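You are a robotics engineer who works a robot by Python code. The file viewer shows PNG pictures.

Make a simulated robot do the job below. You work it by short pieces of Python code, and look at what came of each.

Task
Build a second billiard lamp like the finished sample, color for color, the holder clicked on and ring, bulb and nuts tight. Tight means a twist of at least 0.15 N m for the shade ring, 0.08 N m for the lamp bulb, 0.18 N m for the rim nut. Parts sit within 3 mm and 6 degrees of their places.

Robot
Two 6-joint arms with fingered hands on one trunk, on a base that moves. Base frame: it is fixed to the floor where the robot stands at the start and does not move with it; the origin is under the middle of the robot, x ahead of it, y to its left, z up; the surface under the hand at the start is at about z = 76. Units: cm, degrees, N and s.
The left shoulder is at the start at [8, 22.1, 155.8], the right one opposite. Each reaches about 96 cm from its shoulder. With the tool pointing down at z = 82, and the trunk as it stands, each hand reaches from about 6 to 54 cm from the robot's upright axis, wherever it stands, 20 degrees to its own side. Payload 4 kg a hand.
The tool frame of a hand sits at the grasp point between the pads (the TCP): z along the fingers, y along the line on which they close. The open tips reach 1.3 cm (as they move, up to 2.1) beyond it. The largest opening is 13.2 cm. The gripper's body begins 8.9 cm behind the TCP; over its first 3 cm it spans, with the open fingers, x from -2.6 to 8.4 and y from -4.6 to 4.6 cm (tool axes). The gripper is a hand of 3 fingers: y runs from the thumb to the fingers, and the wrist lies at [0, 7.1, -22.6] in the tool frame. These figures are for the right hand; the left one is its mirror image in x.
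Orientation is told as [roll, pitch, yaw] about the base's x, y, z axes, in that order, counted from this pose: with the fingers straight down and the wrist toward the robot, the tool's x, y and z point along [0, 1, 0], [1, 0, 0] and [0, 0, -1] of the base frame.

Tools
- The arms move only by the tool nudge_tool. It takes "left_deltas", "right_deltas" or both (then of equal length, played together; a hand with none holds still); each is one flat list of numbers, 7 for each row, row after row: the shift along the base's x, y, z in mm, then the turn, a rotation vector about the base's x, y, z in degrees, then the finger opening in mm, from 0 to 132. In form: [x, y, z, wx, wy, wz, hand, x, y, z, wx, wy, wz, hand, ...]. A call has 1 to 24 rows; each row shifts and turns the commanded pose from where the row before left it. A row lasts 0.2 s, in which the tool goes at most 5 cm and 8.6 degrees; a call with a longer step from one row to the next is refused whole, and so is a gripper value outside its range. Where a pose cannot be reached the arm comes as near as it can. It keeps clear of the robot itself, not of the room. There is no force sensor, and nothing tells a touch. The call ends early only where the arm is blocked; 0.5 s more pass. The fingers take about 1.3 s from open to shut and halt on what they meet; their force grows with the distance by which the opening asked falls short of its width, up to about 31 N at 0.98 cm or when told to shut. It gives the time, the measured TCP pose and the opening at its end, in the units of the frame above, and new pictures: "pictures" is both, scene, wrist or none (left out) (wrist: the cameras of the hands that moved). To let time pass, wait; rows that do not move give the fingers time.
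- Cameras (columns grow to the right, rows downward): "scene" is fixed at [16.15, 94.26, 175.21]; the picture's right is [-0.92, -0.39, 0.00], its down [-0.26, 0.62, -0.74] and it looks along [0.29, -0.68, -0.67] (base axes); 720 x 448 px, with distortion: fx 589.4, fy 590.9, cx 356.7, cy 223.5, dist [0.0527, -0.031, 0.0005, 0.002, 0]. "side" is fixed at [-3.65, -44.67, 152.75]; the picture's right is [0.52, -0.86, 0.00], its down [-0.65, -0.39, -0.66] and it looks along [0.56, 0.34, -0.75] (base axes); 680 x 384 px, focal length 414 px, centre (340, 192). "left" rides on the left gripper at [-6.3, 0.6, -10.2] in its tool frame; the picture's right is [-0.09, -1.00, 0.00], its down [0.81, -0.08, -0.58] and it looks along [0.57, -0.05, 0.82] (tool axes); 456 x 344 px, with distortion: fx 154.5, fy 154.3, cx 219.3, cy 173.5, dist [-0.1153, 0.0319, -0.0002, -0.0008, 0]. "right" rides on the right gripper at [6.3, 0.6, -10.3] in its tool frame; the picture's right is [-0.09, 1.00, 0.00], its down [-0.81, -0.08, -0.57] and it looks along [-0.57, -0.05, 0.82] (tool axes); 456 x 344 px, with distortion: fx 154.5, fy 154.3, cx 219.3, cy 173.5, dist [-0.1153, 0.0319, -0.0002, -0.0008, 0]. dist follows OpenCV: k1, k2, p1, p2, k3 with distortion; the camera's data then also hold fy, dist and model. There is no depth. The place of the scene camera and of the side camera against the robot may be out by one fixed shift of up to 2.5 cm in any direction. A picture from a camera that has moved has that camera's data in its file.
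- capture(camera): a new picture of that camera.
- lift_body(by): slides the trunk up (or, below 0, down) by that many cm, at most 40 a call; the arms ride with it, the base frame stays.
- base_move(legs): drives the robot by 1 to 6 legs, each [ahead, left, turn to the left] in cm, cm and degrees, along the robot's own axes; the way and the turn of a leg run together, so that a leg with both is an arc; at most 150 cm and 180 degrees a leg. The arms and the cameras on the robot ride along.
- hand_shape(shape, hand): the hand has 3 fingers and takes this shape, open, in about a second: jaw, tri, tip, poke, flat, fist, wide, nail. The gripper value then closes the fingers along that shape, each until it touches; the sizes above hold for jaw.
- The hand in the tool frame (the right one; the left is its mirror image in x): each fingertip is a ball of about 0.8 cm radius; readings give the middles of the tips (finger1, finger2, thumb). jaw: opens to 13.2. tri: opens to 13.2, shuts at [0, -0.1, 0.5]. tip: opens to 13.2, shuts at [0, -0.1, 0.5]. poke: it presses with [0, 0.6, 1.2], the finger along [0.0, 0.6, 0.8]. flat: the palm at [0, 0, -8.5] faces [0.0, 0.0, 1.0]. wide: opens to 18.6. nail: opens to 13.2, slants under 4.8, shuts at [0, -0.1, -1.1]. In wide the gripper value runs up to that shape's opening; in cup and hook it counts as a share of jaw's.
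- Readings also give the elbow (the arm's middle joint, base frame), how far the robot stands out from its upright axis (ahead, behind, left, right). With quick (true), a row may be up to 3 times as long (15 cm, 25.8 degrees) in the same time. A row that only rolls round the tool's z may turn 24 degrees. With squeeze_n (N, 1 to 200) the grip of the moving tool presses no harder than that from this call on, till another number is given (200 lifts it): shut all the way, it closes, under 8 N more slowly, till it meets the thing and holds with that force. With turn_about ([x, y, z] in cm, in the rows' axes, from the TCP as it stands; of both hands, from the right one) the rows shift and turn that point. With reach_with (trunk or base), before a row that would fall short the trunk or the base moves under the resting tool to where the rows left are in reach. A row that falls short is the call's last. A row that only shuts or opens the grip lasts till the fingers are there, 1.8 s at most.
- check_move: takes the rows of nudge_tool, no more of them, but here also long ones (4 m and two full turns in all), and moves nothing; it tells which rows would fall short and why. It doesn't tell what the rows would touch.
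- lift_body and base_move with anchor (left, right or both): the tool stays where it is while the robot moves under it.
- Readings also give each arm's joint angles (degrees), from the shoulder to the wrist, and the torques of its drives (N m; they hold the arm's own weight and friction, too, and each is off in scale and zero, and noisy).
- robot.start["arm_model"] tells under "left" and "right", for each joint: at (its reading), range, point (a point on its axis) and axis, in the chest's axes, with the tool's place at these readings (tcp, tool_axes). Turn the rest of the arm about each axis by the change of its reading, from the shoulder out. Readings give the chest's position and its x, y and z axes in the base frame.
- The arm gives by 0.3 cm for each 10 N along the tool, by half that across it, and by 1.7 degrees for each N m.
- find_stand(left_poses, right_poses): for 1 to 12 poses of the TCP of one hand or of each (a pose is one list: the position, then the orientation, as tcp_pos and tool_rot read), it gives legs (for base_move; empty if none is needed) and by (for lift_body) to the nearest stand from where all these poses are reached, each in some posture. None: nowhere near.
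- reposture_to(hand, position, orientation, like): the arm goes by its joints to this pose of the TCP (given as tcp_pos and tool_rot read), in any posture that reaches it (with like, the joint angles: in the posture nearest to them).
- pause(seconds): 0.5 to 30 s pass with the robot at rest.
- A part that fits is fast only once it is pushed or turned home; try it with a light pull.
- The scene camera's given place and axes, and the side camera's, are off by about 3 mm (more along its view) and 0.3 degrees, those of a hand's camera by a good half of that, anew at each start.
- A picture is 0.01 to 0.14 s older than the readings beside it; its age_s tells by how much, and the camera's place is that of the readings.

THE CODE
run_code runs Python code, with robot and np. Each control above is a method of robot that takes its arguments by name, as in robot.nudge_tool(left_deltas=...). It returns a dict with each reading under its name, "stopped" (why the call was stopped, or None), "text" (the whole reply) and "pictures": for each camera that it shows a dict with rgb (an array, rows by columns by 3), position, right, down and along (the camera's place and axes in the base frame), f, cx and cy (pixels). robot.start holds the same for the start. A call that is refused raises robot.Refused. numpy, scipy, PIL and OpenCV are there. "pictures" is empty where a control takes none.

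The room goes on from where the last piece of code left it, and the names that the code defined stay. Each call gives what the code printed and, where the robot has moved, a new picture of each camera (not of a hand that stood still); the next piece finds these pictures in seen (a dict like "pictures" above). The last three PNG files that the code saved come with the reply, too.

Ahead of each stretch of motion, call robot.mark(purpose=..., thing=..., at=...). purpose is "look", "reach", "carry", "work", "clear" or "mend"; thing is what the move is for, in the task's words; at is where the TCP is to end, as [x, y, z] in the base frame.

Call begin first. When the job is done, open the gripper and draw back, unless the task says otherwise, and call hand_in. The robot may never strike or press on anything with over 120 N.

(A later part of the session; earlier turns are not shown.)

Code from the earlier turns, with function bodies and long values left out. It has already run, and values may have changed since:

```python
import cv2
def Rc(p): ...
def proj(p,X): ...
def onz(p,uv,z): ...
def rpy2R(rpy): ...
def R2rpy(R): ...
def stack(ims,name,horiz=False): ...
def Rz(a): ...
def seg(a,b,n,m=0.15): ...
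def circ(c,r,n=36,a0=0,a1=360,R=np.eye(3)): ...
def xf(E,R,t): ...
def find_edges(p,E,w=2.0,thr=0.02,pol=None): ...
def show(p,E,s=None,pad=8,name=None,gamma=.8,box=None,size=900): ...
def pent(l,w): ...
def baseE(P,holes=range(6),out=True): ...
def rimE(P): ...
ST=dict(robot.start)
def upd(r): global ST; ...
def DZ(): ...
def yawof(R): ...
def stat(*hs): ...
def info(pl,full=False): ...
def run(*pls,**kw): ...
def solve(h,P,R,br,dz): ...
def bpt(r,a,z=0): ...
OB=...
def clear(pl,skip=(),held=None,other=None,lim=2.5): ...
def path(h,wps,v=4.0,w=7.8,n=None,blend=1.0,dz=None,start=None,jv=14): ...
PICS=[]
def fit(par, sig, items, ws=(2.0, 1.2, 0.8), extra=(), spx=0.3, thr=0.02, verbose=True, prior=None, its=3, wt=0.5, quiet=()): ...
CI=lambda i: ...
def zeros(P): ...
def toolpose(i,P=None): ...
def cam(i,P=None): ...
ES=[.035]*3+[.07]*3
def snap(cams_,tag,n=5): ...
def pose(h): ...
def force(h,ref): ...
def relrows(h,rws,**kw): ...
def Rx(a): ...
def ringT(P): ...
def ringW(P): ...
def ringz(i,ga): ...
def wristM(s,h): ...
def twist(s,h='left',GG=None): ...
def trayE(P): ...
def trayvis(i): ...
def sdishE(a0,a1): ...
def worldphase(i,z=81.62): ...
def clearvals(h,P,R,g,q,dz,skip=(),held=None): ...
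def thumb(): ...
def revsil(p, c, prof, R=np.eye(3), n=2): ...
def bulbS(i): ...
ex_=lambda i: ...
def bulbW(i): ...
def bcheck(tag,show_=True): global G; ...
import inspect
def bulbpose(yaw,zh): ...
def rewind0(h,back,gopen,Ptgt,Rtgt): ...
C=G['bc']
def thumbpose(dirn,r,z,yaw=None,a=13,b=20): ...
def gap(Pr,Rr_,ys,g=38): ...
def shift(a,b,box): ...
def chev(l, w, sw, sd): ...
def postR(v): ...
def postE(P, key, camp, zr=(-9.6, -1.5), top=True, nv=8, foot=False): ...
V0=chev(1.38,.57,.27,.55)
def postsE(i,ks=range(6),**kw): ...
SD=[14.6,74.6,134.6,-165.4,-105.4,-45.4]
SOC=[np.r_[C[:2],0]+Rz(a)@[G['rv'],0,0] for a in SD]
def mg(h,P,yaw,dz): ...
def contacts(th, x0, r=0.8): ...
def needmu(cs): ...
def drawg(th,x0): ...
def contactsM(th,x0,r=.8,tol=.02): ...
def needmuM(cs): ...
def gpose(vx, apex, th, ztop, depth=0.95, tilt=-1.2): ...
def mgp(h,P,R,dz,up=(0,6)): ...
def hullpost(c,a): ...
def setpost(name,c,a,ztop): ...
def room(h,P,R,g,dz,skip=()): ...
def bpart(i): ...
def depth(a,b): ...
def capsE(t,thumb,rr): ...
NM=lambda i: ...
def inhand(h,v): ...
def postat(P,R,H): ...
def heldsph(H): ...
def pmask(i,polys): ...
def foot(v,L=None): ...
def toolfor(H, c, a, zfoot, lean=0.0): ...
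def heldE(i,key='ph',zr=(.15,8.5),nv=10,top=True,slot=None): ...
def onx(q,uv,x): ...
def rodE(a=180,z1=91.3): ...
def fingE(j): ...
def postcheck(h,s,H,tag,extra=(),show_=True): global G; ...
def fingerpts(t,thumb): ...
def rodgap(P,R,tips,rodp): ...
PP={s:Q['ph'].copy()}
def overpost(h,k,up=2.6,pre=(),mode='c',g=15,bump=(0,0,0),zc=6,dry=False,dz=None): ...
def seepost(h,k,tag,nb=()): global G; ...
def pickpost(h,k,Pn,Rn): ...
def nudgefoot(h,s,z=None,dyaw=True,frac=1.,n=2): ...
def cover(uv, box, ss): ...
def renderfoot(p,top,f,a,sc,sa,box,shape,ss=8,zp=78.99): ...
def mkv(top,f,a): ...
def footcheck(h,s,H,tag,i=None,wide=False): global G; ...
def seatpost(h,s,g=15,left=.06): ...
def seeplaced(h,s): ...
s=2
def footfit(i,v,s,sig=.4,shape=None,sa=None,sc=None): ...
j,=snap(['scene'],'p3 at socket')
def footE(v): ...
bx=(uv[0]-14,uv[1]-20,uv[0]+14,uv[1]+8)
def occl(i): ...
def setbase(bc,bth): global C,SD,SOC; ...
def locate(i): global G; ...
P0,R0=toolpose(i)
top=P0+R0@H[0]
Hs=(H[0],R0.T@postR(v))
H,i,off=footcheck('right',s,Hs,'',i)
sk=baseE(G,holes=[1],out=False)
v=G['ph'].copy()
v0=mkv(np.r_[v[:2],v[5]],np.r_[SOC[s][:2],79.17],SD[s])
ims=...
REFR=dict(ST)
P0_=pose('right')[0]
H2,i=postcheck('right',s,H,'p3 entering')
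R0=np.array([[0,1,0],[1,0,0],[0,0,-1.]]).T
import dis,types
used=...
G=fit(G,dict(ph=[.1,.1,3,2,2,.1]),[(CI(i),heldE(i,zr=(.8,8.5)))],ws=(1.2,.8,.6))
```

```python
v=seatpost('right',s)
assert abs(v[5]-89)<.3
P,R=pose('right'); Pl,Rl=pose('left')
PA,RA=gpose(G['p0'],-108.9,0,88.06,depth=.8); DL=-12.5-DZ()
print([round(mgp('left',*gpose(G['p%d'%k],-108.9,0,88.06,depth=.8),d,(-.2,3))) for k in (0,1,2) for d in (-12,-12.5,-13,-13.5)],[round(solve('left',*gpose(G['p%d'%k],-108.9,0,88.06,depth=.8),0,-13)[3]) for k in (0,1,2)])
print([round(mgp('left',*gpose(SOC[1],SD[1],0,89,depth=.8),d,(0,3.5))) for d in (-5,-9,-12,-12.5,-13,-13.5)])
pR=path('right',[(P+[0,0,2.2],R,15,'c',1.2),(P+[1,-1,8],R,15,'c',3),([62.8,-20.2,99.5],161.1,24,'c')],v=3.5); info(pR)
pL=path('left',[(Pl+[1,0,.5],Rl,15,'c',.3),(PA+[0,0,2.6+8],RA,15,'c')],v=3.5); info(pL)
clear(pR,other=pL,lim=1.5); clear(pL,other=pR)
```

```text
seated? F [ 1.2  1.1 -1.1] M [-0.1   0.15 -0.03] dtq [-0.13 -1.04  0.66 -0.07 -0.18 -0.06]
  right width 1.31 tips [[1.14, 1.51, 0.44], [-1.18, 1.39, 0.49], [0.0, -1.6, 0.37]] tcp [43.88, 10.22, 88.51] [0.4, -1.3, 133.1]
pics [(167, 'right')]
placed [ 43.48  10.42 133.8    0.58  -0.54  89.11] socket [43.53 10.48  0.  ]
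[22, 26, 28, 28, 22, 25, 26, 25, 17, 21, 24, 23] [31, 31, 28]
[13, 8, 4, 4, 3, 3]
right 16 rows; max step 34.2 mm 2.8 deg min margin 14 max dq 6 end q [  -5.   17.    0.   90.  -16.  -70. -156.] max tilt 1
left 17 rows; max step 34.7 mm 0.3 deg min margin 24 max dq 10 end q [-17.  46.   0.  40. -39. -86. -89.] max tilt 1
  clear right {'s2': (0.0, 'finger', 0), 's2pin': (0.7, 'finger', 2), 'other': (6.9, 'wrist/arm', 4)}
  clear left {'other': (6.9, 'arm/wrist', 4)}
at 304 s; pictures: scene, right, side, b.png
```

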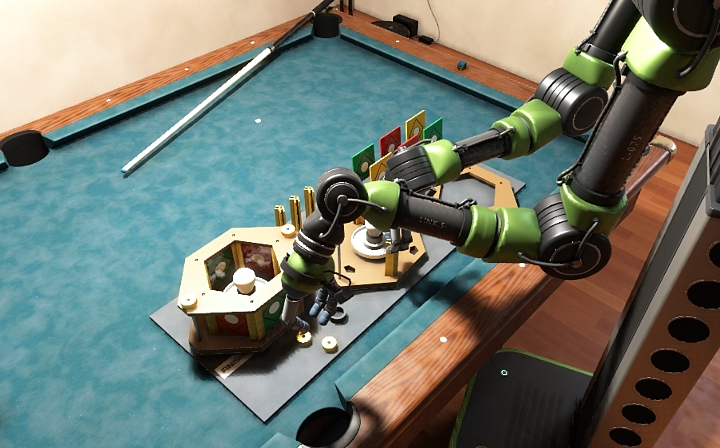

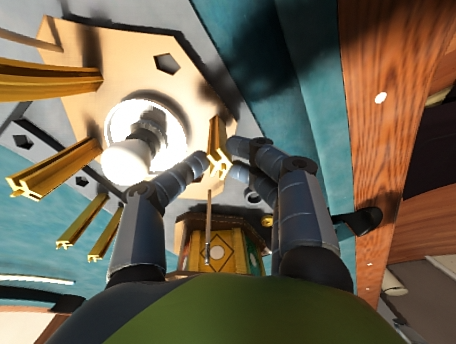

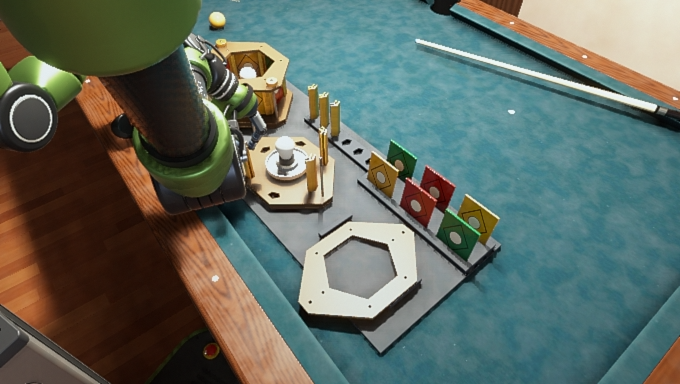

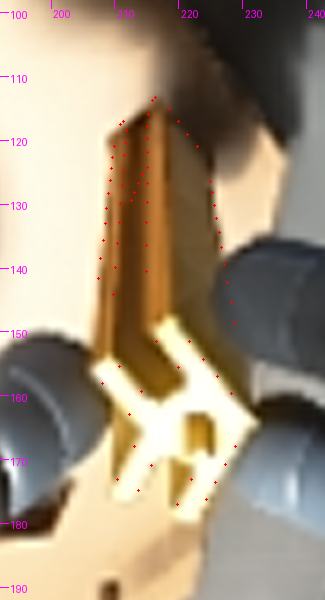

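```python
robot.mark(purpose='reach',thing='fourth post',at=[float(x) for x in PA])
run(pR,pL)
upd(robot.lift_body(by=-8)); stat()
Pn,Rn=seepost('left',0,'over p0',(1,))
ir,=snap(['right'],'waiting over panes')
```

```text
right at [ 62.88 -20.34  99.23] [0.0, 0.1, 161.2] err [ 0.08 -0.14 -0.27] [-0.  -0.1  0.1] w 2.16
  left at [70.77  9.49 98.36] [-0.2, -1.3, -108.7] err [-0.03 -0.13  0.04] [-0.   0.2  0.2] w 1.35
left tcp [70.86, 9.48, 90.38] rot [-0.2, -1.3, -108.7] w 1.35 jaw tips [[-1.24, 1.58, 0.54], [1.11, 1.62, 0.64], [-0.01, -1.63, 0.43]] 
    q [-17.3, 45.4, 0.0, 40.8, -38.8, -86.2, -88.7] tq [0.03, 21.09, 2.06, 8.76, -0.54, 0.08, -0.01]
right tcp [62.82, -20.42, 91.41] rot [0.0, 0.1, 161.2] w 2.16 jaw tips [[1.23, 1.95, 0.48], [-1.19, 1.95, 0.56], [-0.04, -1.91, 0.54]] 
    q [-4.9, 16.0, 0.0, 90.4, -16.1, -69.4, -155.7] tq [0.83, 12.62, -0.63, 10.97, -0.14, 0.28, -0.05]
clock 310.0 dz -12.9 base [-0.05, 0.17, 0.0]
pics [(168, 'left')]
code164:8: RuntimeWarning: invalid value encountered in cast
  for pl_ in polys: cv2.fillPoly(m,[np.array(pl_).round().astype(np.int32)],1)
n,med: 38:0.20
   p0 [ 7.0670e+01  9.2600e+00 -1.0995e+02 -1.5000e-01  8.0000e-02  8.8060e+01] +- [0.04 0.01 1.14 0.16 0.2  0.03]
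   p1 [ 6.9160e+01  4.9200e+00 -1.0822e+02 -1.1000e-01  7.0000e-02  8.8080e+01] +- [0.08 0.08 1.42 0.19 0.19 0.03]
to go [-0.06  0.04 -2.72] -0.2
pics [(169, 'right')]
at 310 s; pictures: scene, right, left, side, a.png
```

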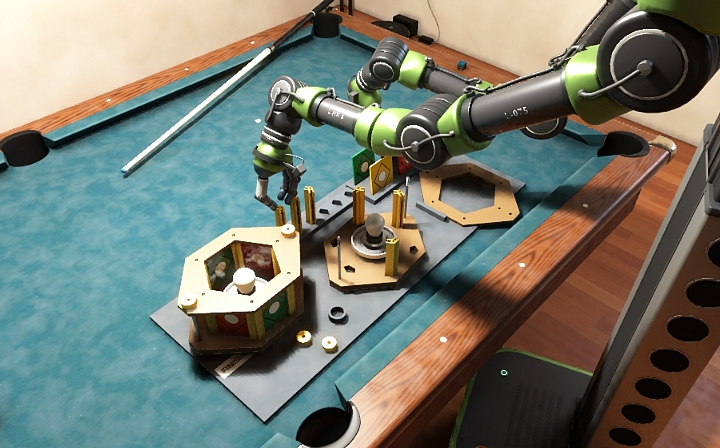

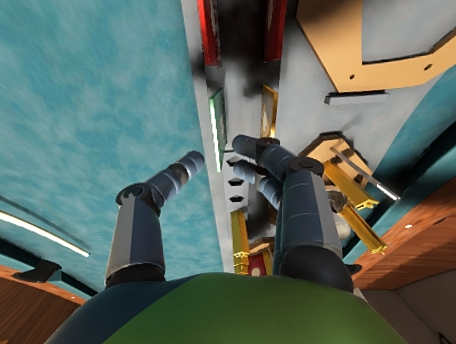

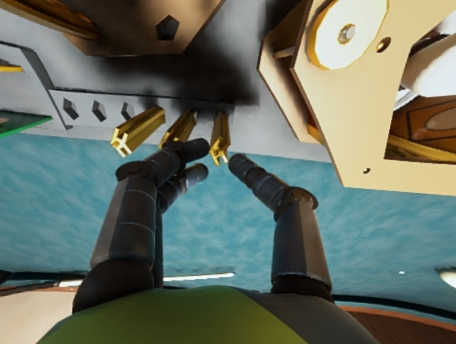

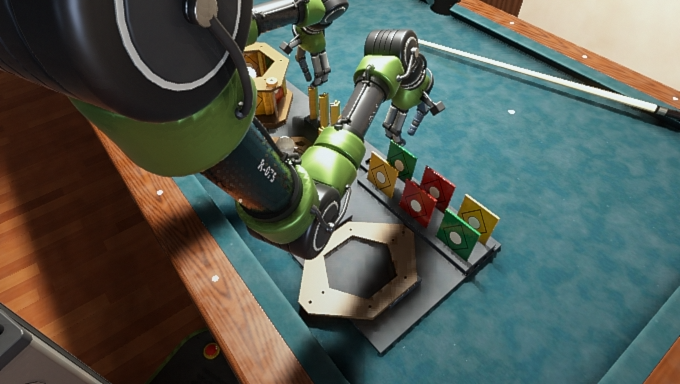

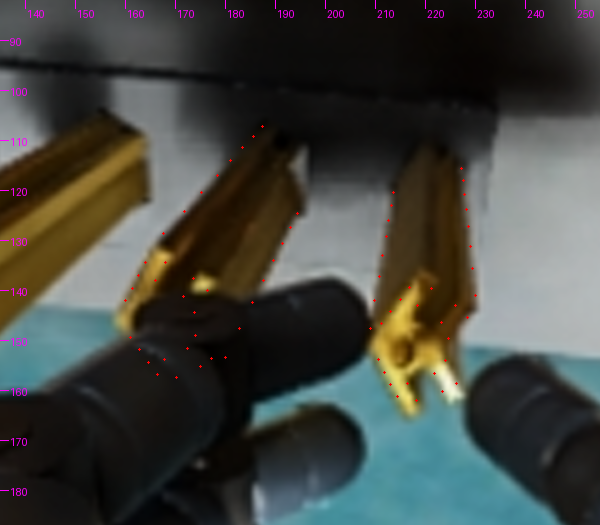

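```python
def occl(i):
    p=cam(i); sets=[circ(np.r_[C[:2],81.3],5.7,40)[:,:3]]
    for s_ in set(list(PP)+[s]): sets.append(np.vstack([pent(1.7,.9)@Rz(SD[s_]).T+np.r_[SOC[s_][:2],z] for z in np.linspace(79,90,6)]))
    sets+=OCC
    m=PICS[i]['mask'].astype(np.uint8) if 'mask' in PICS[i] else np.zeros(PICS[i]['rgb'].shape[:2],np.uint8)
    for pts in sets:
        c=(pts-p['position'])@Rc(p).T; pts=pts[(c[:,2]>0)&(np.hypot(c[:,0],c[:,1])<2.6*c[:,2])]
        if len(pts)>2: cv2.fillPoly(m,[cv2.convexHull(proj(p,pts).astype(np.float32))[:,0].round().astype(np.int32)],1)
    return lambda P:{**cam(i,P),'mask':m>0}
OCC=[]
H=pickpost('left',0,Pn,Rn); print(H[0].round(2))
assert .3<ST['left_width']<.8
s=3; P,R=pose('left'); Pt,Rt=toolfor(H,SOC[s],SD[s],79.6)
pl=path('left',[(P+[0,0,1.6],R,0,'c',1.0),(P+[-.5,0,5],R,0,'c',2.5),([60,7,101.5],rpy2R([0,0,-125])@Rx(-1.2),0),(Pt+[3,1,11.5],rpy2R([0,0,-158])@Rx(-1.2),0),(Pt+[0,0,7],Rt,0,'c',3),(Pt+[0,0,1.2],Rt,0,'c',2.5),(Pt,Rt,0,'c',.8)],v=3.5); info(pl); clear(pl,held=heldsph(H),lim=2.5)
```

```text
left at [70.83  9.59 87.64] [-0.1, -1.0, -109.0] err [ 0.06  0.03 -0.08] [ 0.2  0.  -0.1] w 1.35
  left width 0.62 tips [[-1.12, 1.23, 0.56], [1.24, 1.14, 0.48], [0.11, -1.08, 0.37]] tcp [70.84, 9.56, 87.6] [-0.2, -1.1, -109.0]
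pics [(170, 'left')]
in rack [ 7.0600e+01  9.2400e+00 -1.1028e+02  4.5000e-01 -2.0000e-02  8.8060e+01]
[-0.07  0.34 -0.48]
left 20 rows; max step 33.5 mm 6.8 deg min margin 10 max dq 12 end q [ -40.   -3.    0.  113.  -31.  -86. -129.] max tilt 1
  clear left {'tray': (0.2, 'held', 0), 'postrack': (-0.9, 'held', 0), 'p1': (0.5, 'finger', 0), 'p1pin': (1.2, 'finger', 0), 'base': (0.7, 'held', 20)}
at 313 s; pictures: scene, left, side, b.png
```

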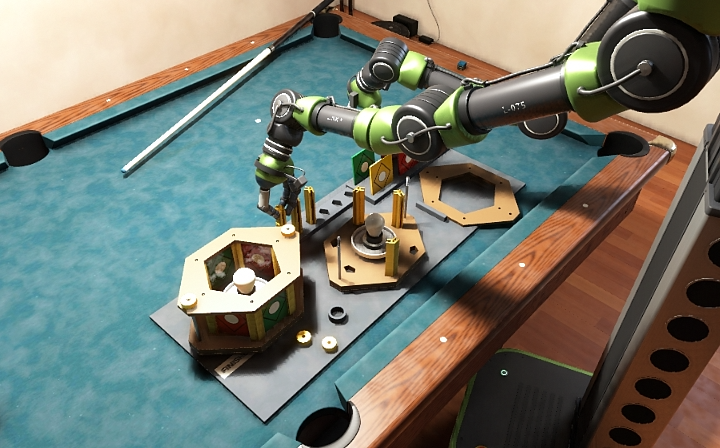

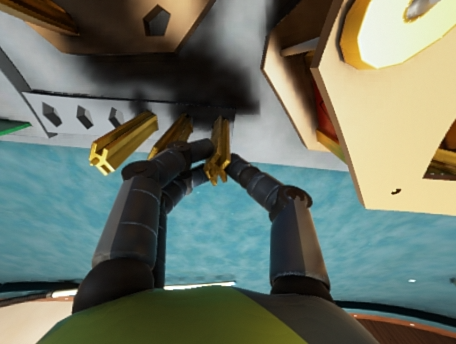

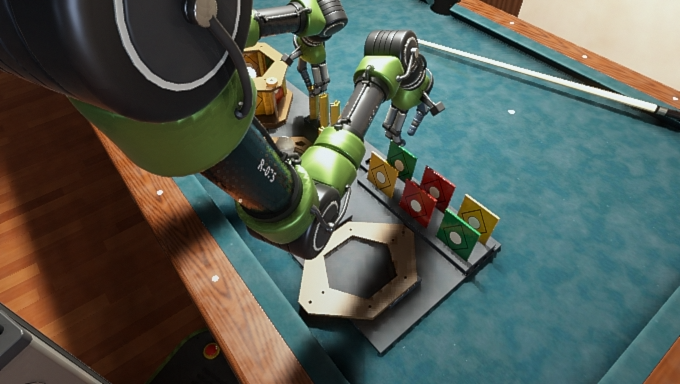

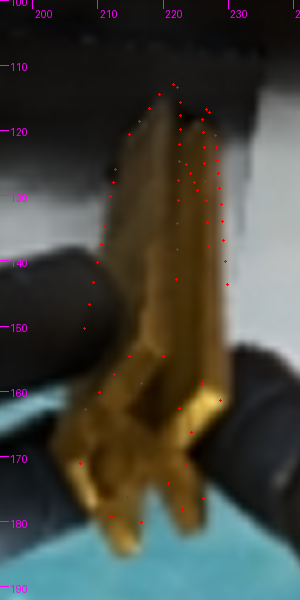

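```python
robot.mark(purpose='carry',thing='fourth post to its socket',at=[float(x) for x in toolfor(H,SOC[s],SD[s],77.8)[0]])
run(pl,squeeze_n=9); REFL=dict(ST)
H,i,off=footcheck('left',s,H,'p0 over socket',wide=True)
```

```text
left at [41.37  1.32 90.28] [-0.2, -1.0, -165.0] err [-0.08  0.01 -0.05] [ 0.1  0.  -0.1] w 0.67
pics [(171, 'left')]
foot [41.21  1.38 79.78] off (radial, tangential) -0.13 -0.06 yaw off 0.4 top leans (rad,tan) deg [1.  0.5] foot moved in hand [ 0.17  0.1  -0.  ] score 5.6 1.3
  tries [(array([-0.18, -0.2 ]), np.float64(1.51)), (array([-0.15, -0.27]), np.float64(1.66)), (array([-0.16, -0.23]), np.float64(1.56))]
=> foot off (radial, tangential) [-0.18 -0.2 ] z 79.78 rms 0.031 yaw off 0.4 lean [1.3 1.2] in hand moved [ 0.19  0.22 -0.  ]
at 318 s; pictures: scene, left, side, a.png
```

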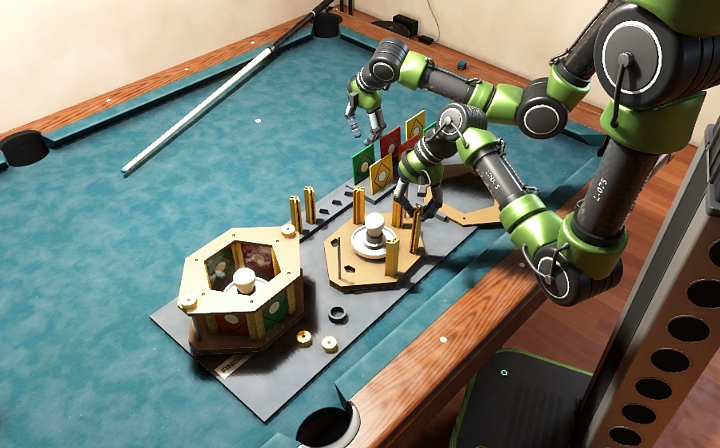

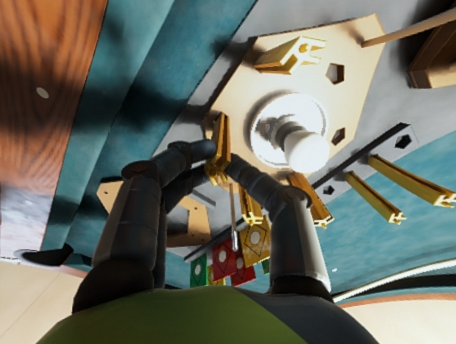

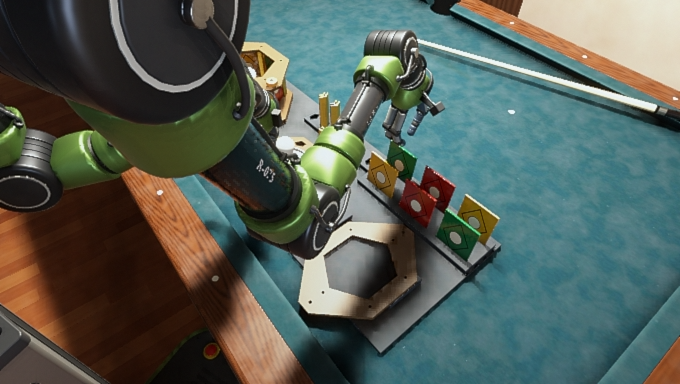

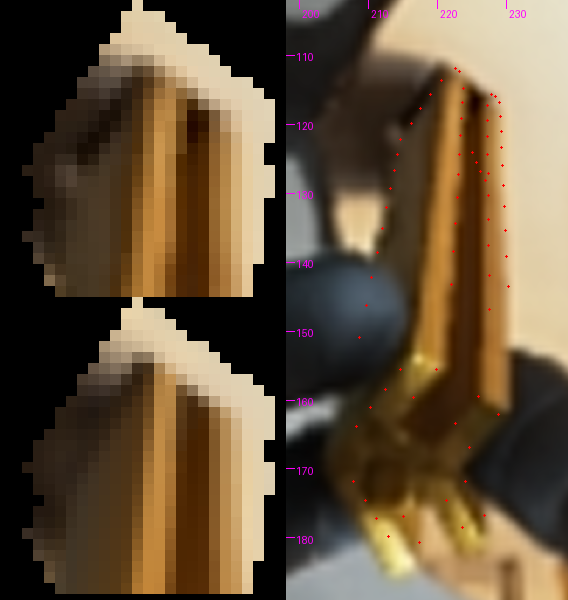

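```python
nudgefoot('left',s,79.17,dyaw=False,n=3,frac=.9)
H,i,off=footcheck('left',s,H,'p0 at socket')
j,=snap(['scene'],'p0 at socket')
def scenecheck(j,s):
    v=G['ph']; v0=mkv(np.r_[v[:2],v[5]],np.r_[SOC[s][:2],foot(v)[2]],SD[s]); uv=proj(cam(j),np.r_[SOC[s][:2],79.5])[0]; bx=(uv[0]-13,uv[1]-18,uv[0]+13,uv[1]+8)
    sk=baseE(G,holes=[(s-1)%6],out=False); stack([show(cam(j),sk,box=bx,size=420,gamma=.9),show(cam(j),footE(v),box=bx,size=420,gamma=.9)],'b.png',True)
scenecheck(j,s)
```

```text
shift [-0.11 -0.22 -0.61] 0
pics [(172, 'left')]
  tries [(array([-0.07,  0.13]), np.float64(1.35)), (array([-0.05,  0.14]), np.float64(1.39))]
=> foot off (radial, tangential) [-0.07  0.13] z 79.15 rms 0.028 yaw off 0.5 lean [1.3 0.7] in hand moved [ 0.04 -0.11  0.  ]
pics [(173, 'scene')]
at 319 s; pictures: scene, left, side, a.png, b.png
```

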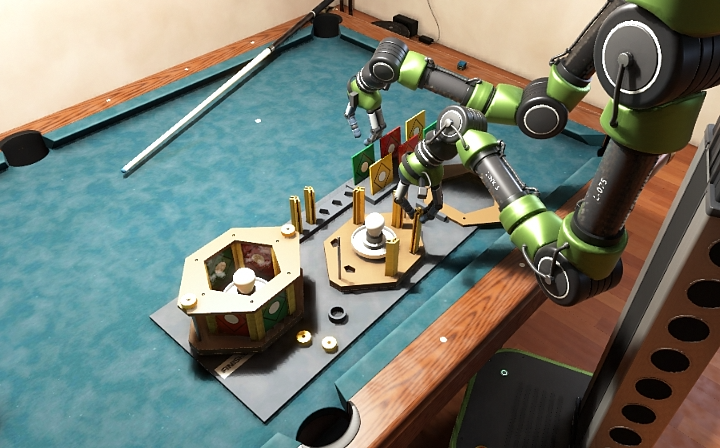

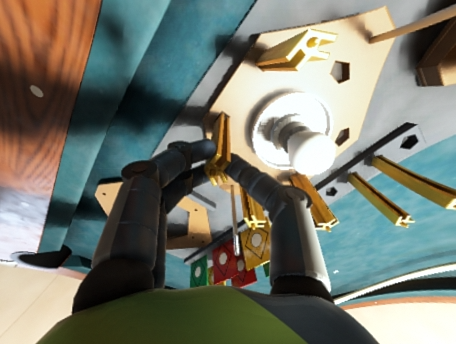

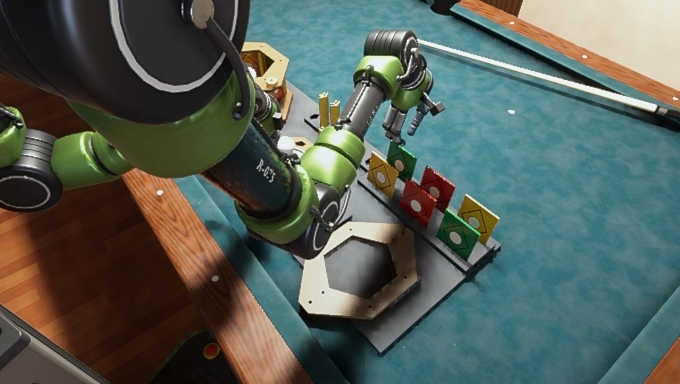

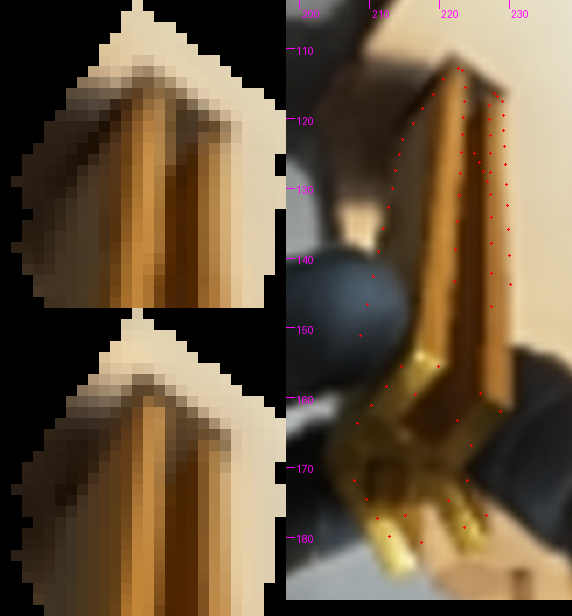

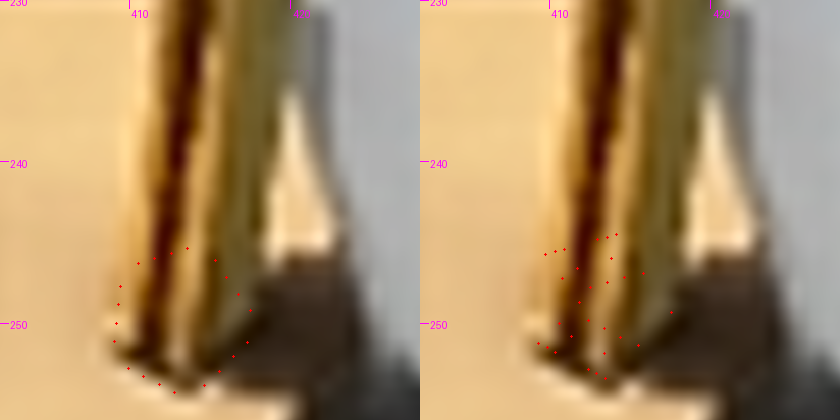

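```python
relrows('left',[[-.8,.9,-.7,0,0,-.4,0]])
H,i,off=footcheck('left',s,H,'p0 centred')
```

```text
pics [(174, 'left')]
  tries [(array([-0.01,  0.02]), np.float64(1.26)), (array([-0.01, -0.02]), np.float64(1.26))]
=> foot off (radial, tangential) [-0.01  0.02] z 79.04 rms 0.027 yaw off 0.5 lean [1.2 0.7] in hand moved [-0.02  0.01  0.  ]
at 319 s; pictures: scene, side, a.png
```

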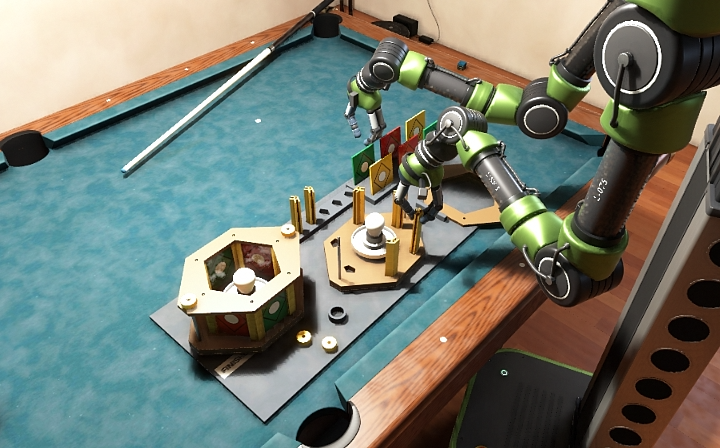

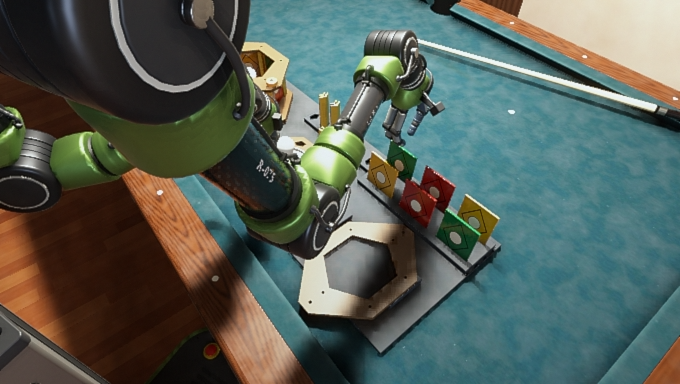

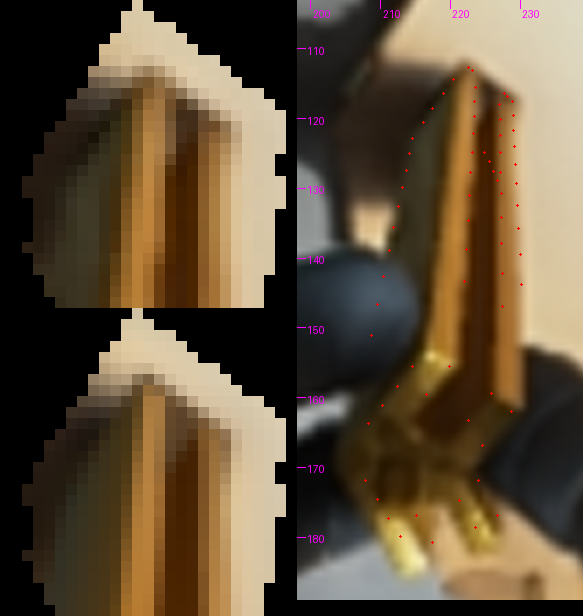

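```python
def forcez(h,ref):
    return float(force(h,ref).split(']')[0].split('[')[1].split()[-1])
def enter(h,s,H):
    global G,REFR
    REFR=dict(ST); Pa=pose(h)[0]
    relrows(h,[[0,0,-1,0,0,0,0],[0,0,-1.5,0,0,0,0],[0,0,-2,0,0,0,0]])
    i,=snap([h],'entering %d'%s); locate(i); G['ph']=postat(*toolpose(i),H); G=fit(G,dict(ph=[.1,.1,3,2,2,.15]),[(CI(i),heldE(i,zr=(.8,8.5)))],ws=(1.2,.8,.6),verbose=False)
    print('moved',(pose(h)[0]-Pa).round(2),force(h,REFR),'foot',foot(G['ph']).round(2))
    return forcez(h,REFR)<4 and foot(G['ph'])[2]<78.8
ok=enter('left',s,H)
if ok:
    v=seatpost('left',s); assert abs(v[5]-89)<.3
    P,R=pose('left')
    robot.mark(purpose='reach',thing='fifth post',at=[float(x) for x in gpose(G['p1'],-108.9,0,88.06,depth=.8)[0]])
    pl=overpost('left',1,pre=[(P+[0,0,2.2],R,15,'c',1.2),(P+[0,0,5],R,15,'c',2.5)],zc=5.5)
    Pn,Rn=seepost('left',1,'over p1',(2,))
```

```text
pics [(175, 'left')]
moved [ 0.04  0.08 -0.39] F [-0.9  0.3  2.7] M [-0.05  0.04 -0.09] dtq [ 0.01 -0.47 -0.95 -0.03  0.04  0.1 ] foot [41.16  1.28 78.65]
seated? F [-0.8 -0.2  0.7] M [-0.02  0.05 -0.12] dtq [ 0.21  0.01 -0.19 -0.21  0.04  0.09]
  left width 1.15 tips [[-1.2, 1.48, 0.41], [1.17, 1.41, 0.52], [0.03, -1.35, 0.45]] tcp [41.36, 1.43, 88.44] [-0.2, -1.0, -165.0]
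pics [(176, 'left')]
placed [ 4.1090e+01  1.3400e+00 -1.6833e+02 -6.5000e-01 -1.4000e-01  8.8930e+01] socket [41.11  1.29  0.  ]
left 15 rows; max step 34.0 mm 6.8 deg min margin 20 max dq 12 end q [-21.  46.   0.  39. -39. -88. -85.] max tilt 1
  clear left {'s3': (-0.1, 'finger', 2), 's3pin': (0.8, 'finger', 2), 'other': (6.5, 'wrist/wrist', 10), 'p1': (1.1, 'finger', 15), 'p1pin': (1.0, 'finger', 15)}
  left at [69.39  5.22 90.21] [-0.2, -1.1, -109.2] err [ 0.08  0.   -0.11] [ 0.2  0.2 -0.3] w 1.44
pics [(177, 'left')]
n,med: 38:0.17
   p1 [  69.19    4.93 -109.47   -0.21    0.13   88.09] +- [0.03 0.01 1.08 0.17 0.19 0.03]
   p2 [ 6.7660e+01  6.1000e-01 -1.0879e+02  6.0000e-02 -1.0000e-02  8.8070e+01] +- [0.08 0.08 1.44 0.19 0.18 0.03]
to go [-0.    0.01 -2.57] 0.2
at 326 s; pictures: scene, left, side, b.png, a.png
```

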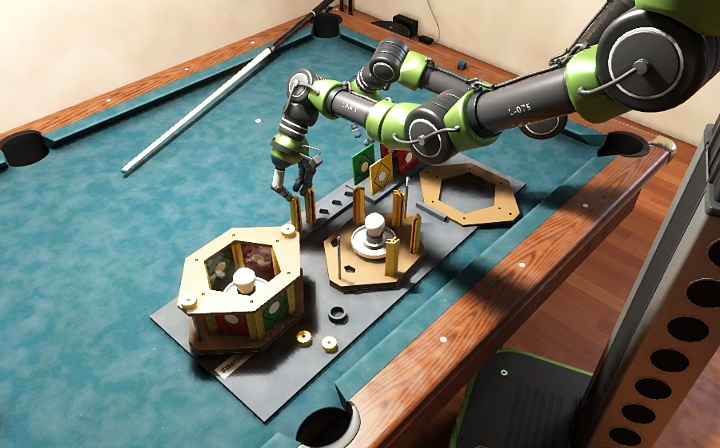

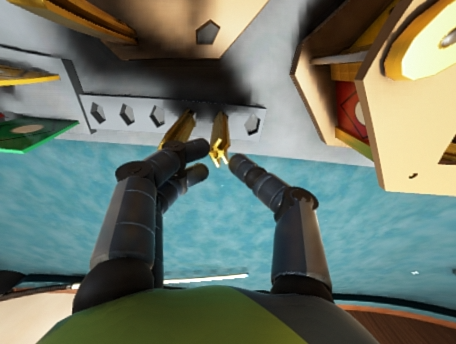

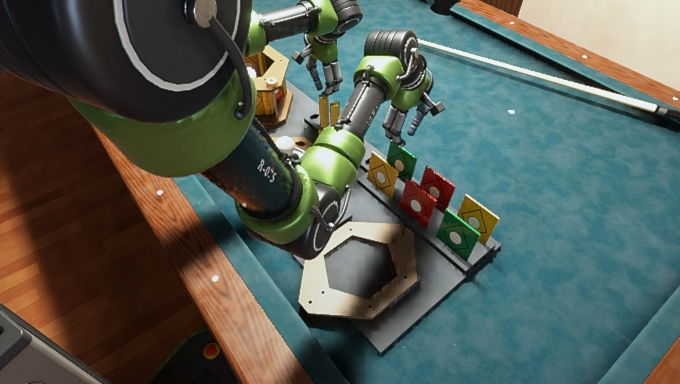

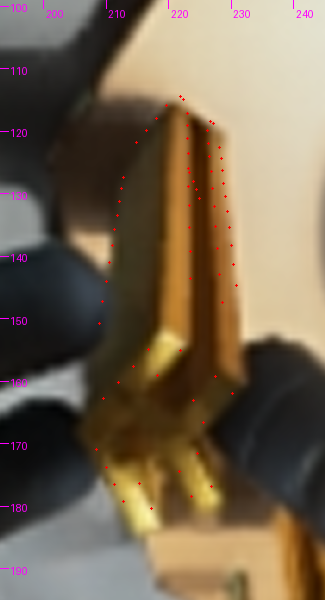

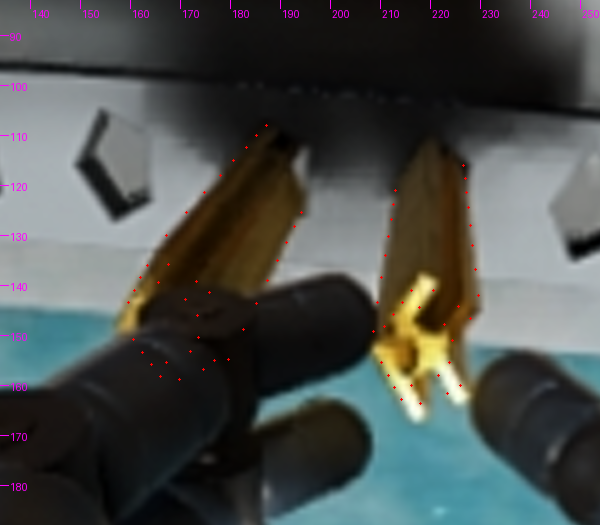

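```python
Pn,Rn=gpose(G['p1'],-108.9,0,88.06,depth=.6,tilt=-3.2)
H=pickpost('left',1,Pn,Rn); print(H[0].round(2))
s=1; P,R=pose('left'); Pt,Rt=toolfor(H,SOC[s],SD[s],80.8)
st=(P+[0,0,8],R,np.array(ST['left_joint angles']),0)
for bump in ([0,0,2],[-1,-1,4],[0,0,5]):
    pl=path('left',[(Pt+[0,0,4],Rt,0,'h',None,bump),(Pt+[0,0,1.2],Rt,0,'c',2),(Pt,Rt,0,'c',1)],v=3,start=st,dz=DZ()+8); info(pl); clear(pl,held=heldsph(H),lim=3)
```

```text
left at [69.49  5.12 87.82] [0.1, -3.3, -108.7] err [ 0.19 -0.12 -0.1 ] [-0.1 -0.1  0.2] w 1.44
  left width 0.54 tips [[-1.2, 1.17, 0.49], [1.18, 1.08, 0.57], [-0.02, -1.22, 0.45]] tcp [69.37, 5.23, 87.81] [0.1, -3.3, -108.7]
pics [(178, 'left')]
in rack [ 6.9180e+01  4.9400e+00 -1.1086e+02  6.0000e-02  3.0000e-02  8.8080e+01]
[-0.07  0.38 -0.24]
left 30 rows; max step 29.3 mm 7.7 deg min margin 5 max dq 8 end q [  -5.   12.    0.   83.   37. -101.   86.] max tilt 19
  clear left {'p2': (1.0, 'held', 5), 'p2pin': (2.2, 'held', 4), 'rodL': (1.1, 'finger', 30), 'dish': (2.5, 'held', 30), 'base': (1.9, 'held', 30)}
left 31 rows; max step 29.4 mm 7.7 deg min margin 5 max dq 8 end q [  -5.   12.    0.   83.   37. -101.   86.] max tilt 22
  clear left {'p2': (0.8, 'held', 4), 'p2pin': (2.0, 'held', 4), 'rodL': (1.1, 'finger', 31), 'dish': (2.5, 'held', 31), 'base': (1.9, 'held', 31)}
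left 32 rows; max step 28.9 mm 7.6 deg min margin 5 max dq 8 end q [  -5.   12.    0.   83.   37. -101.   86.] max tilt 23
  clear left {'p2': (1.1, 'held', 4), 'p2pin': (2.3, 'held', 3), 'rodL': (1.1, 'finger', 32), 'dish': (2.5, 'held', 32), 'base': (1.9, 'held', 32)}
at 329 s; pictures: scene, left, side, b.png
```

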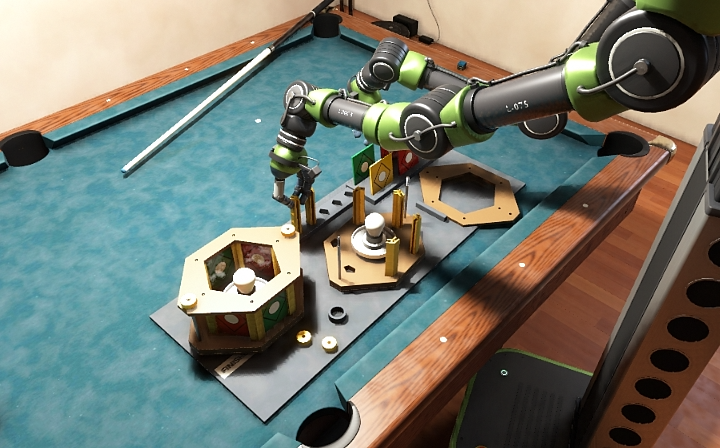

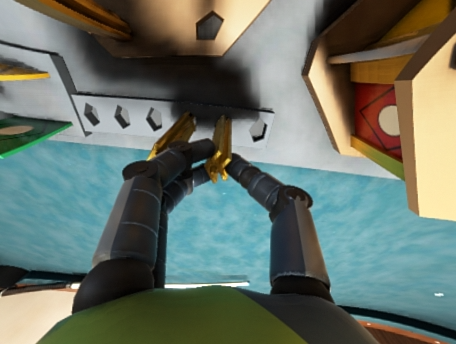

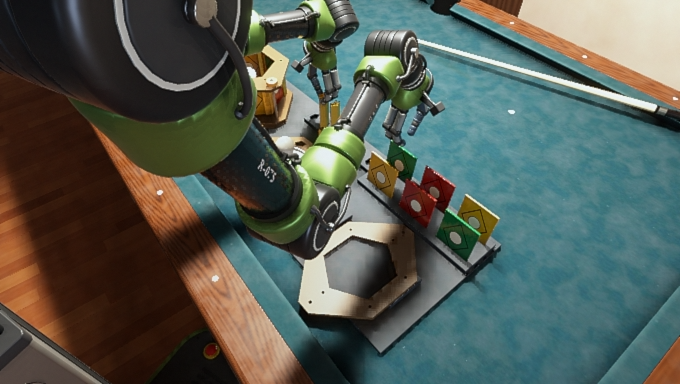

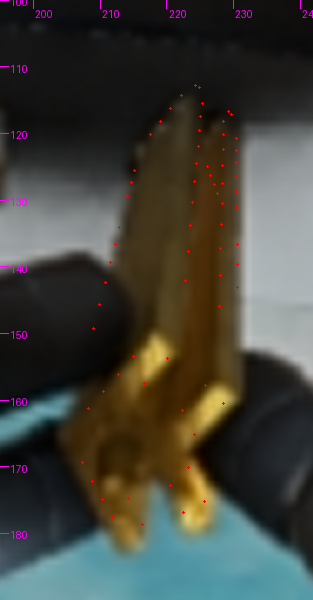

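```python
robot.mark(purpose='carry',thing='fifth post to its socket',at=[float(x) for x in toolfor(H,SOC[s],SD[s],77.8)[0]])
upd(robot.lift_body(by=8,anchor='right')); stat()
P,R=pose('left')
pl=path('left',[(P+[-4,1.5,.7],Rz(8)@R,0),(Pt+[0,0,4],Rt,0,'h',None,[0,0,2]),(Pt+[0,0,1.2],Rt,0,'c',2),(Pt,Rt,0,'c',1)],v=3); info(pl); clear(pl,held=heldsph(H),lim=3)
```

```text
left tcp [69.37, 5.22, 95.92] rot [0.1, -3.3, -108.7] w 0.54 jaw tips [[-1.2, 1.17, 0.49], [1.18, 1.08, 0.57], [-0.02, -1.22, 0.45]] 
    q [-20.7, 46.5, 0.0, 35.0, -37.0, -84.1, -83.3] tq [-0.15, 22.12, 1.62, 8.21, -0.58, 0.16, 0.1]
right tcp [62.88, -20.35, 91.19] rot [0.0, 0.1, 161.2] w 2.16 jaw tips [[1.23, 1.95, 0.48], [-1.19, 1.95, 0.56], [-0.04, -1.91, 0.54]] 
    q [-4.9, 15.2, 0.0, 78.3, -18.0, -57.1, -151.4] tq [0.78, 12.04, -0.57, 10.89, -0.14, 0.19, -0.06]
clock 330.8 dz -5.1 base [-0.05, 0.17, 0.0]
left 30 rows; max step 26.3 mm 7.8 deg min margin 5 max dq 9 end q [  -5.   12.    0.   84.   37. -101.   86.] max tilt 29
  clear left {'p2': (1.1, 'held', 6), 'p2pin': (2.2, 'held', 7), 'rodL': (1.1, 'finger', 30), 'base': (1.9, 'held', 30), 'dish': (2.5, 'held', 30)}
at 331 s; pictures: scene, left, side
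```

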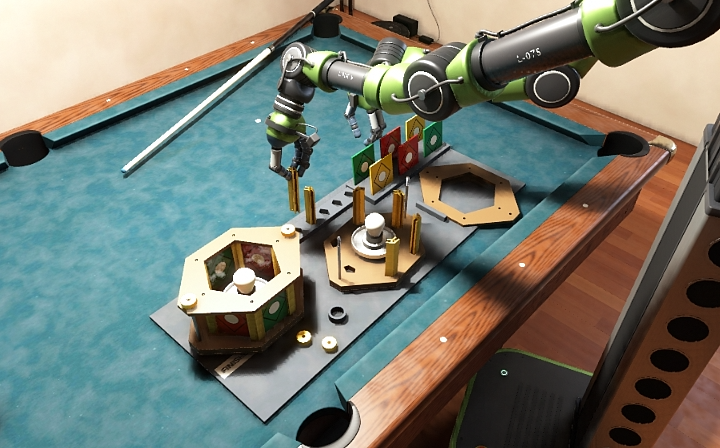

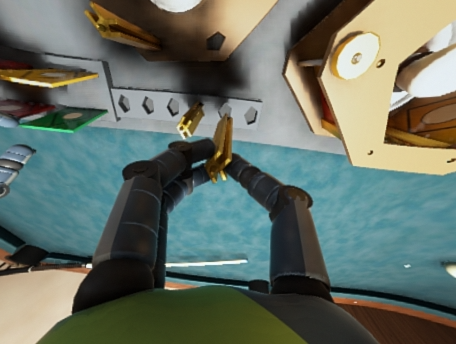

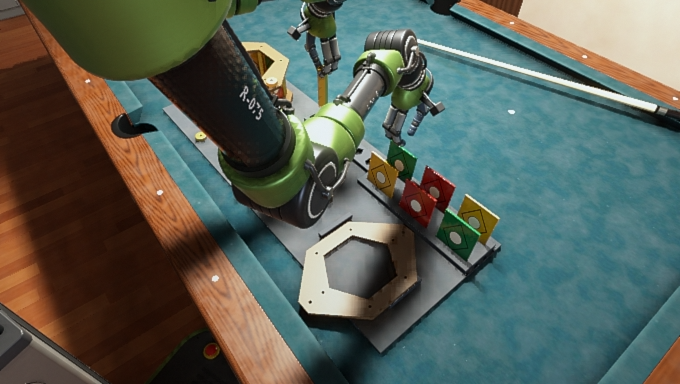

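```python
def heldfit(h,H,tag,extra=(),rng=(0,-1.5,1.5,-3,3,-4.5,4.5)):
    global G
    ids=snap([h]+list(extra),tag); i=ids[0]; locate(i); v0=postat(*toolpose(i),H); best=None; R=toolpose(i)[1]
    for a in rng:
      for b_ in (0,-2,2):
        G['ph']=v0.copy(); G['ph'][3:5]+=(R[:,0]*a+R[:,1]*b_)[:2]
        Q=fit(G,dict(ph=[.1,.1,3,3,3,.1]),[(CI(i),heldE(i))]+[(CI(j),heldE(j,zr=(.2,7),top=False)) for j in ids[1:]],ws=(1.2,.8,.6),verbose=False,prior={'ph':v0})
        sc_=0
        for j in ids: m,nn,ok,b=find_edges(cam(j,Q),(heldE(j) if j==i else heldE(j,zr=(.2,7),top=False))(Q),.5); sc_+=(b*ok).sum()
        if best is None or sc_>best[0]: best=(sc_,Q)
    G=best[1]; print('post',G['ph'].round(2),'foot moved in tool',((foot(G['ph'])-foot(v0))@R).round(2))
    stack([show(cam(j),heldE(j)(G),size=600,gamma=.9,pad=9) for j in ids],'a.png',True); return inhand(h,G['ph']),i
H,i=heldfit('left',H,'p1 lifted',('scene','side'))
Pt,Rt=toolfor(H,SOC[s],SD[s],80.8); print(R2rpy(Rt).round(1))
pl=path('left',[(P+[-5,3,1.5],Rz(8)@R,0),(Pt+[0,0,4],Rt,0,'h',None,[0,0,3]),(Pt+[0,0,1.2],Rt,0,'c',2),(Pt,Rt,0,'c',1)],v=3); info(pl); clear(pl,held=heldsph(H),lim=3.5)
```

```text
pics [(179, 'left'), (180, 'scene'), (181, 'side')]
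post [ 6.9120e+01  4.9400e+00 -1.1261e+02  1.4300e+00 -9.0000e-02  9.6120e+01] foot moved in tool [-0.06 -0.28  0.04]
[ 0.5 -4.6 79. ]
left 32 rows; max step 21.7 mm 7.6 deg min margin 6 max dq 11 end q [ -5.  12.   0.  85.  36. -99.  90.] max tilt 35
  clear left {'p2': (2.3, 'held', 0), 'p2pin': (3.3, 'held', 0), 'rodL': (1.1, 'finger', 32), 'base': (1.9, 'held', 32), 'dish': (2.5, 'held', 32)}
at 331 s; pictures: a.png
```

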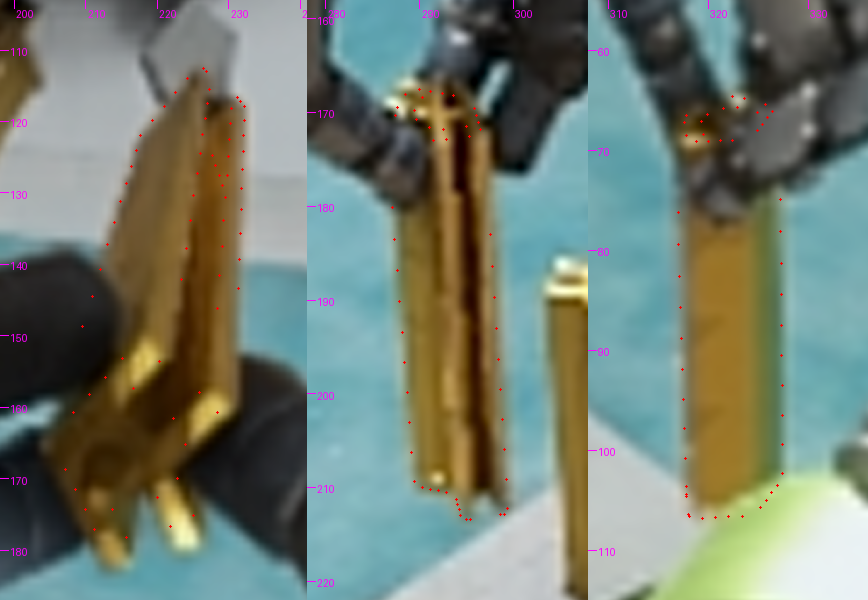

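```python
run(pl,squeeze_n=9); REFL=dict(ST)
H,i=heldfit('left',H,'p1 over socket',('scene',),rng=(0,-1.5,1.5))
print((Rz(SD[s]).T@(foot(G['ph'])-SOC[s])).round(2)); rod=np.r_[bpt(12.7,0)[:2],91.3]; P,R=pose('left'); print('rod in tool',((rod-P)@R).round(2))
```

```text
left at [52.66 12.55 91.78] [0.7, -4.7, 78.7] err [ 0.09 -0.07 -0.04] [ 0.1  0.2 -0.3] w 0.6
pics [(182, 'left'), (183, 'scene')]
post [52.76 12.86 73.87  0.69  0.29 92.06] foot moved in tool [ 0.05  0.12 -0.05]
[1.000e-02 1.000e-02 8.084e+01]
rod in tool [-0.2   3.61  0.79]
at 339 s; pictures: scene, left, side, a.png
```

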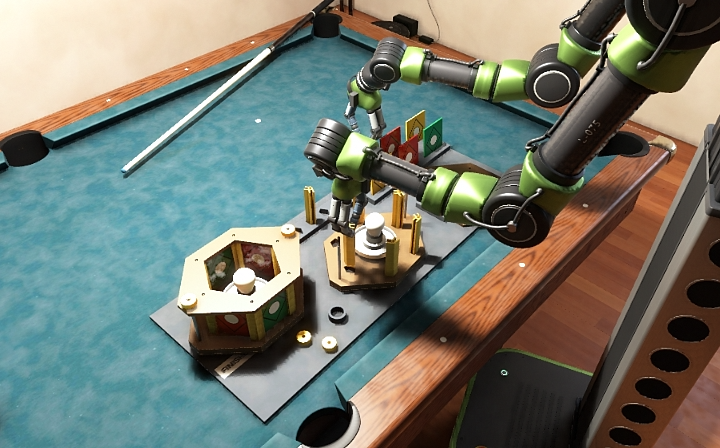

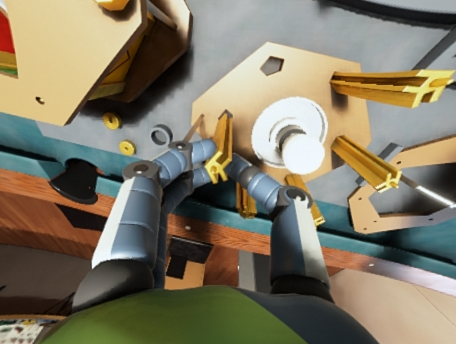

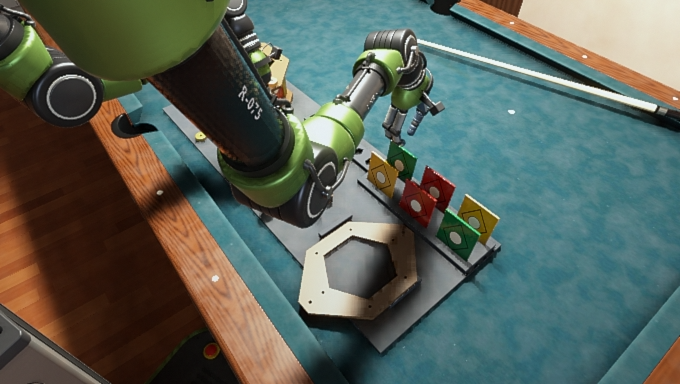

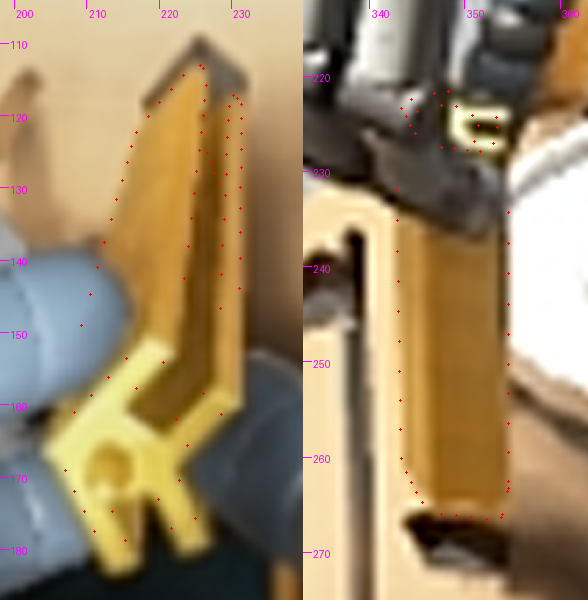

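```python
def topfit(i,v,free_z=True):
    # render-free fit of the top outline, without the finger mask
    V=chev(1.40,.56,.27,.55); idx=[a for a in range(14) if np.linalg.norm(V0[a]-V0[(a+1)%14])>.25]
    E0=np.vstack([seg(V[a],V[(a+1)%14],max(1,int(np.linalg.norm(V0[a]-V0[(a+1)%14])/.22)),.2 if np.linalg.norm(V0[a]-V0[(a+1)%14])>.5 else .5) for a in idx])
    f=lambda P:xf(E0,postR(P['tp']),np.r_[P['tp'][:2],P['tp'][5]]); best=None
    for dy in (-4,0,4):
        for du in (-.1,0,.1):
            Q=dict(G); Q['tp']=v.copy(); Q['tp'][2]+=dy; Q['tp'][:2]+=(Rz(v[2])@[du,0,0])[:2]
            Q=fit(Q,dict(tp=[.2,.2,6,.01,.01,.15 if free_z else .01]),[(NM(i),f)],ws=(1.2,.8,.6),verbose=False); m,nn,ok,b=find_edges(NM(i)(Q),f(Q),.4); sc_=(np.minimum(b,.3)*ok).sum()
            if best is None or sc_>best[0]: best=(sc_,Q)
    return best[1]['tp'],show(cam(i),f(best[1]),size=500,gamma=1.2,pad=5)
v,im=topfit(i,G['ph']); print(v.round(2),G['ph'].round(2),'tool yaw',yawof(pose('left')[1]).round(1)); im.save('a.png')
for uv in ((204.2,166.3),(219.3,150.5),(213.3,183.7),(231.3,159.3),(227,179.5)): print((Rz(SD[s]).T@(onz(cam(i),np.array([uv]),v[5])[0]-np.r_[v[:2],v[5]])).round(2))
```

```text
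[52.77 12.85 75.8   0.69  0.29 92.24] [52.76 12.86 73.87  0.69  0.29 92.06] tool yaw 78.7
[0.68 0.05 0.  ]
[-0.24 -1.49  0.  ]
[-0.22  1.59  0.  ]
[-1.21 -0.96  0.  ]
[-1.24  0.92  0.  ]
at 339 s; pictures: a.png
```

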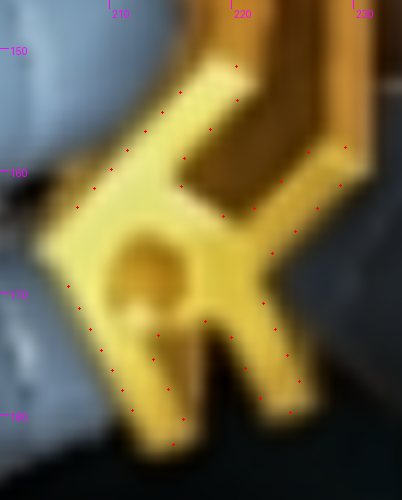

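```python
G['ph'][2]=75.6; H=inhand('left',G['ph'])
f=foot(G['ph']); d=np.r_[SOC[s][:2]-f[:2],79.2-f[2]]*10
relrows('left',[list(d*w)+[0,0,-.4*w,0] for w in (.3,.35,.25,.1)])
H,i,off=footcheck('left',s,H,'p1 at socket')
P,R=pose('left'); print('rod in tool',((rod-P)@R).round(2),rodgap(P,R,ST['left_fingertips'],rod),force('left',REFL))
```

```text
pics [(184, 'left')]
  tries [(array([0.07, 0.02]), np.float64(0.53)), (array([0.08, 0.04]), np.float64(0.54))]
=> foot off (radial, tangential) [0.07 0.02] z 79.20 rms 0.017 yaw off 0.4 lean [-0.4 -0.6] in hand moved [-0.05 -0.01  0.  ]
rod in tool [-0.17  3.66 -0.85] [np.float64(0.48), np.float64(0.65)] F [0.3 0.7 0.3] M [-0.02 -0.02 -0.12] dtq [-0.23 -0.3  -0.14  0.12  0.03  0.12]
at 340 s; pictures: scene, left, side, a.png
```

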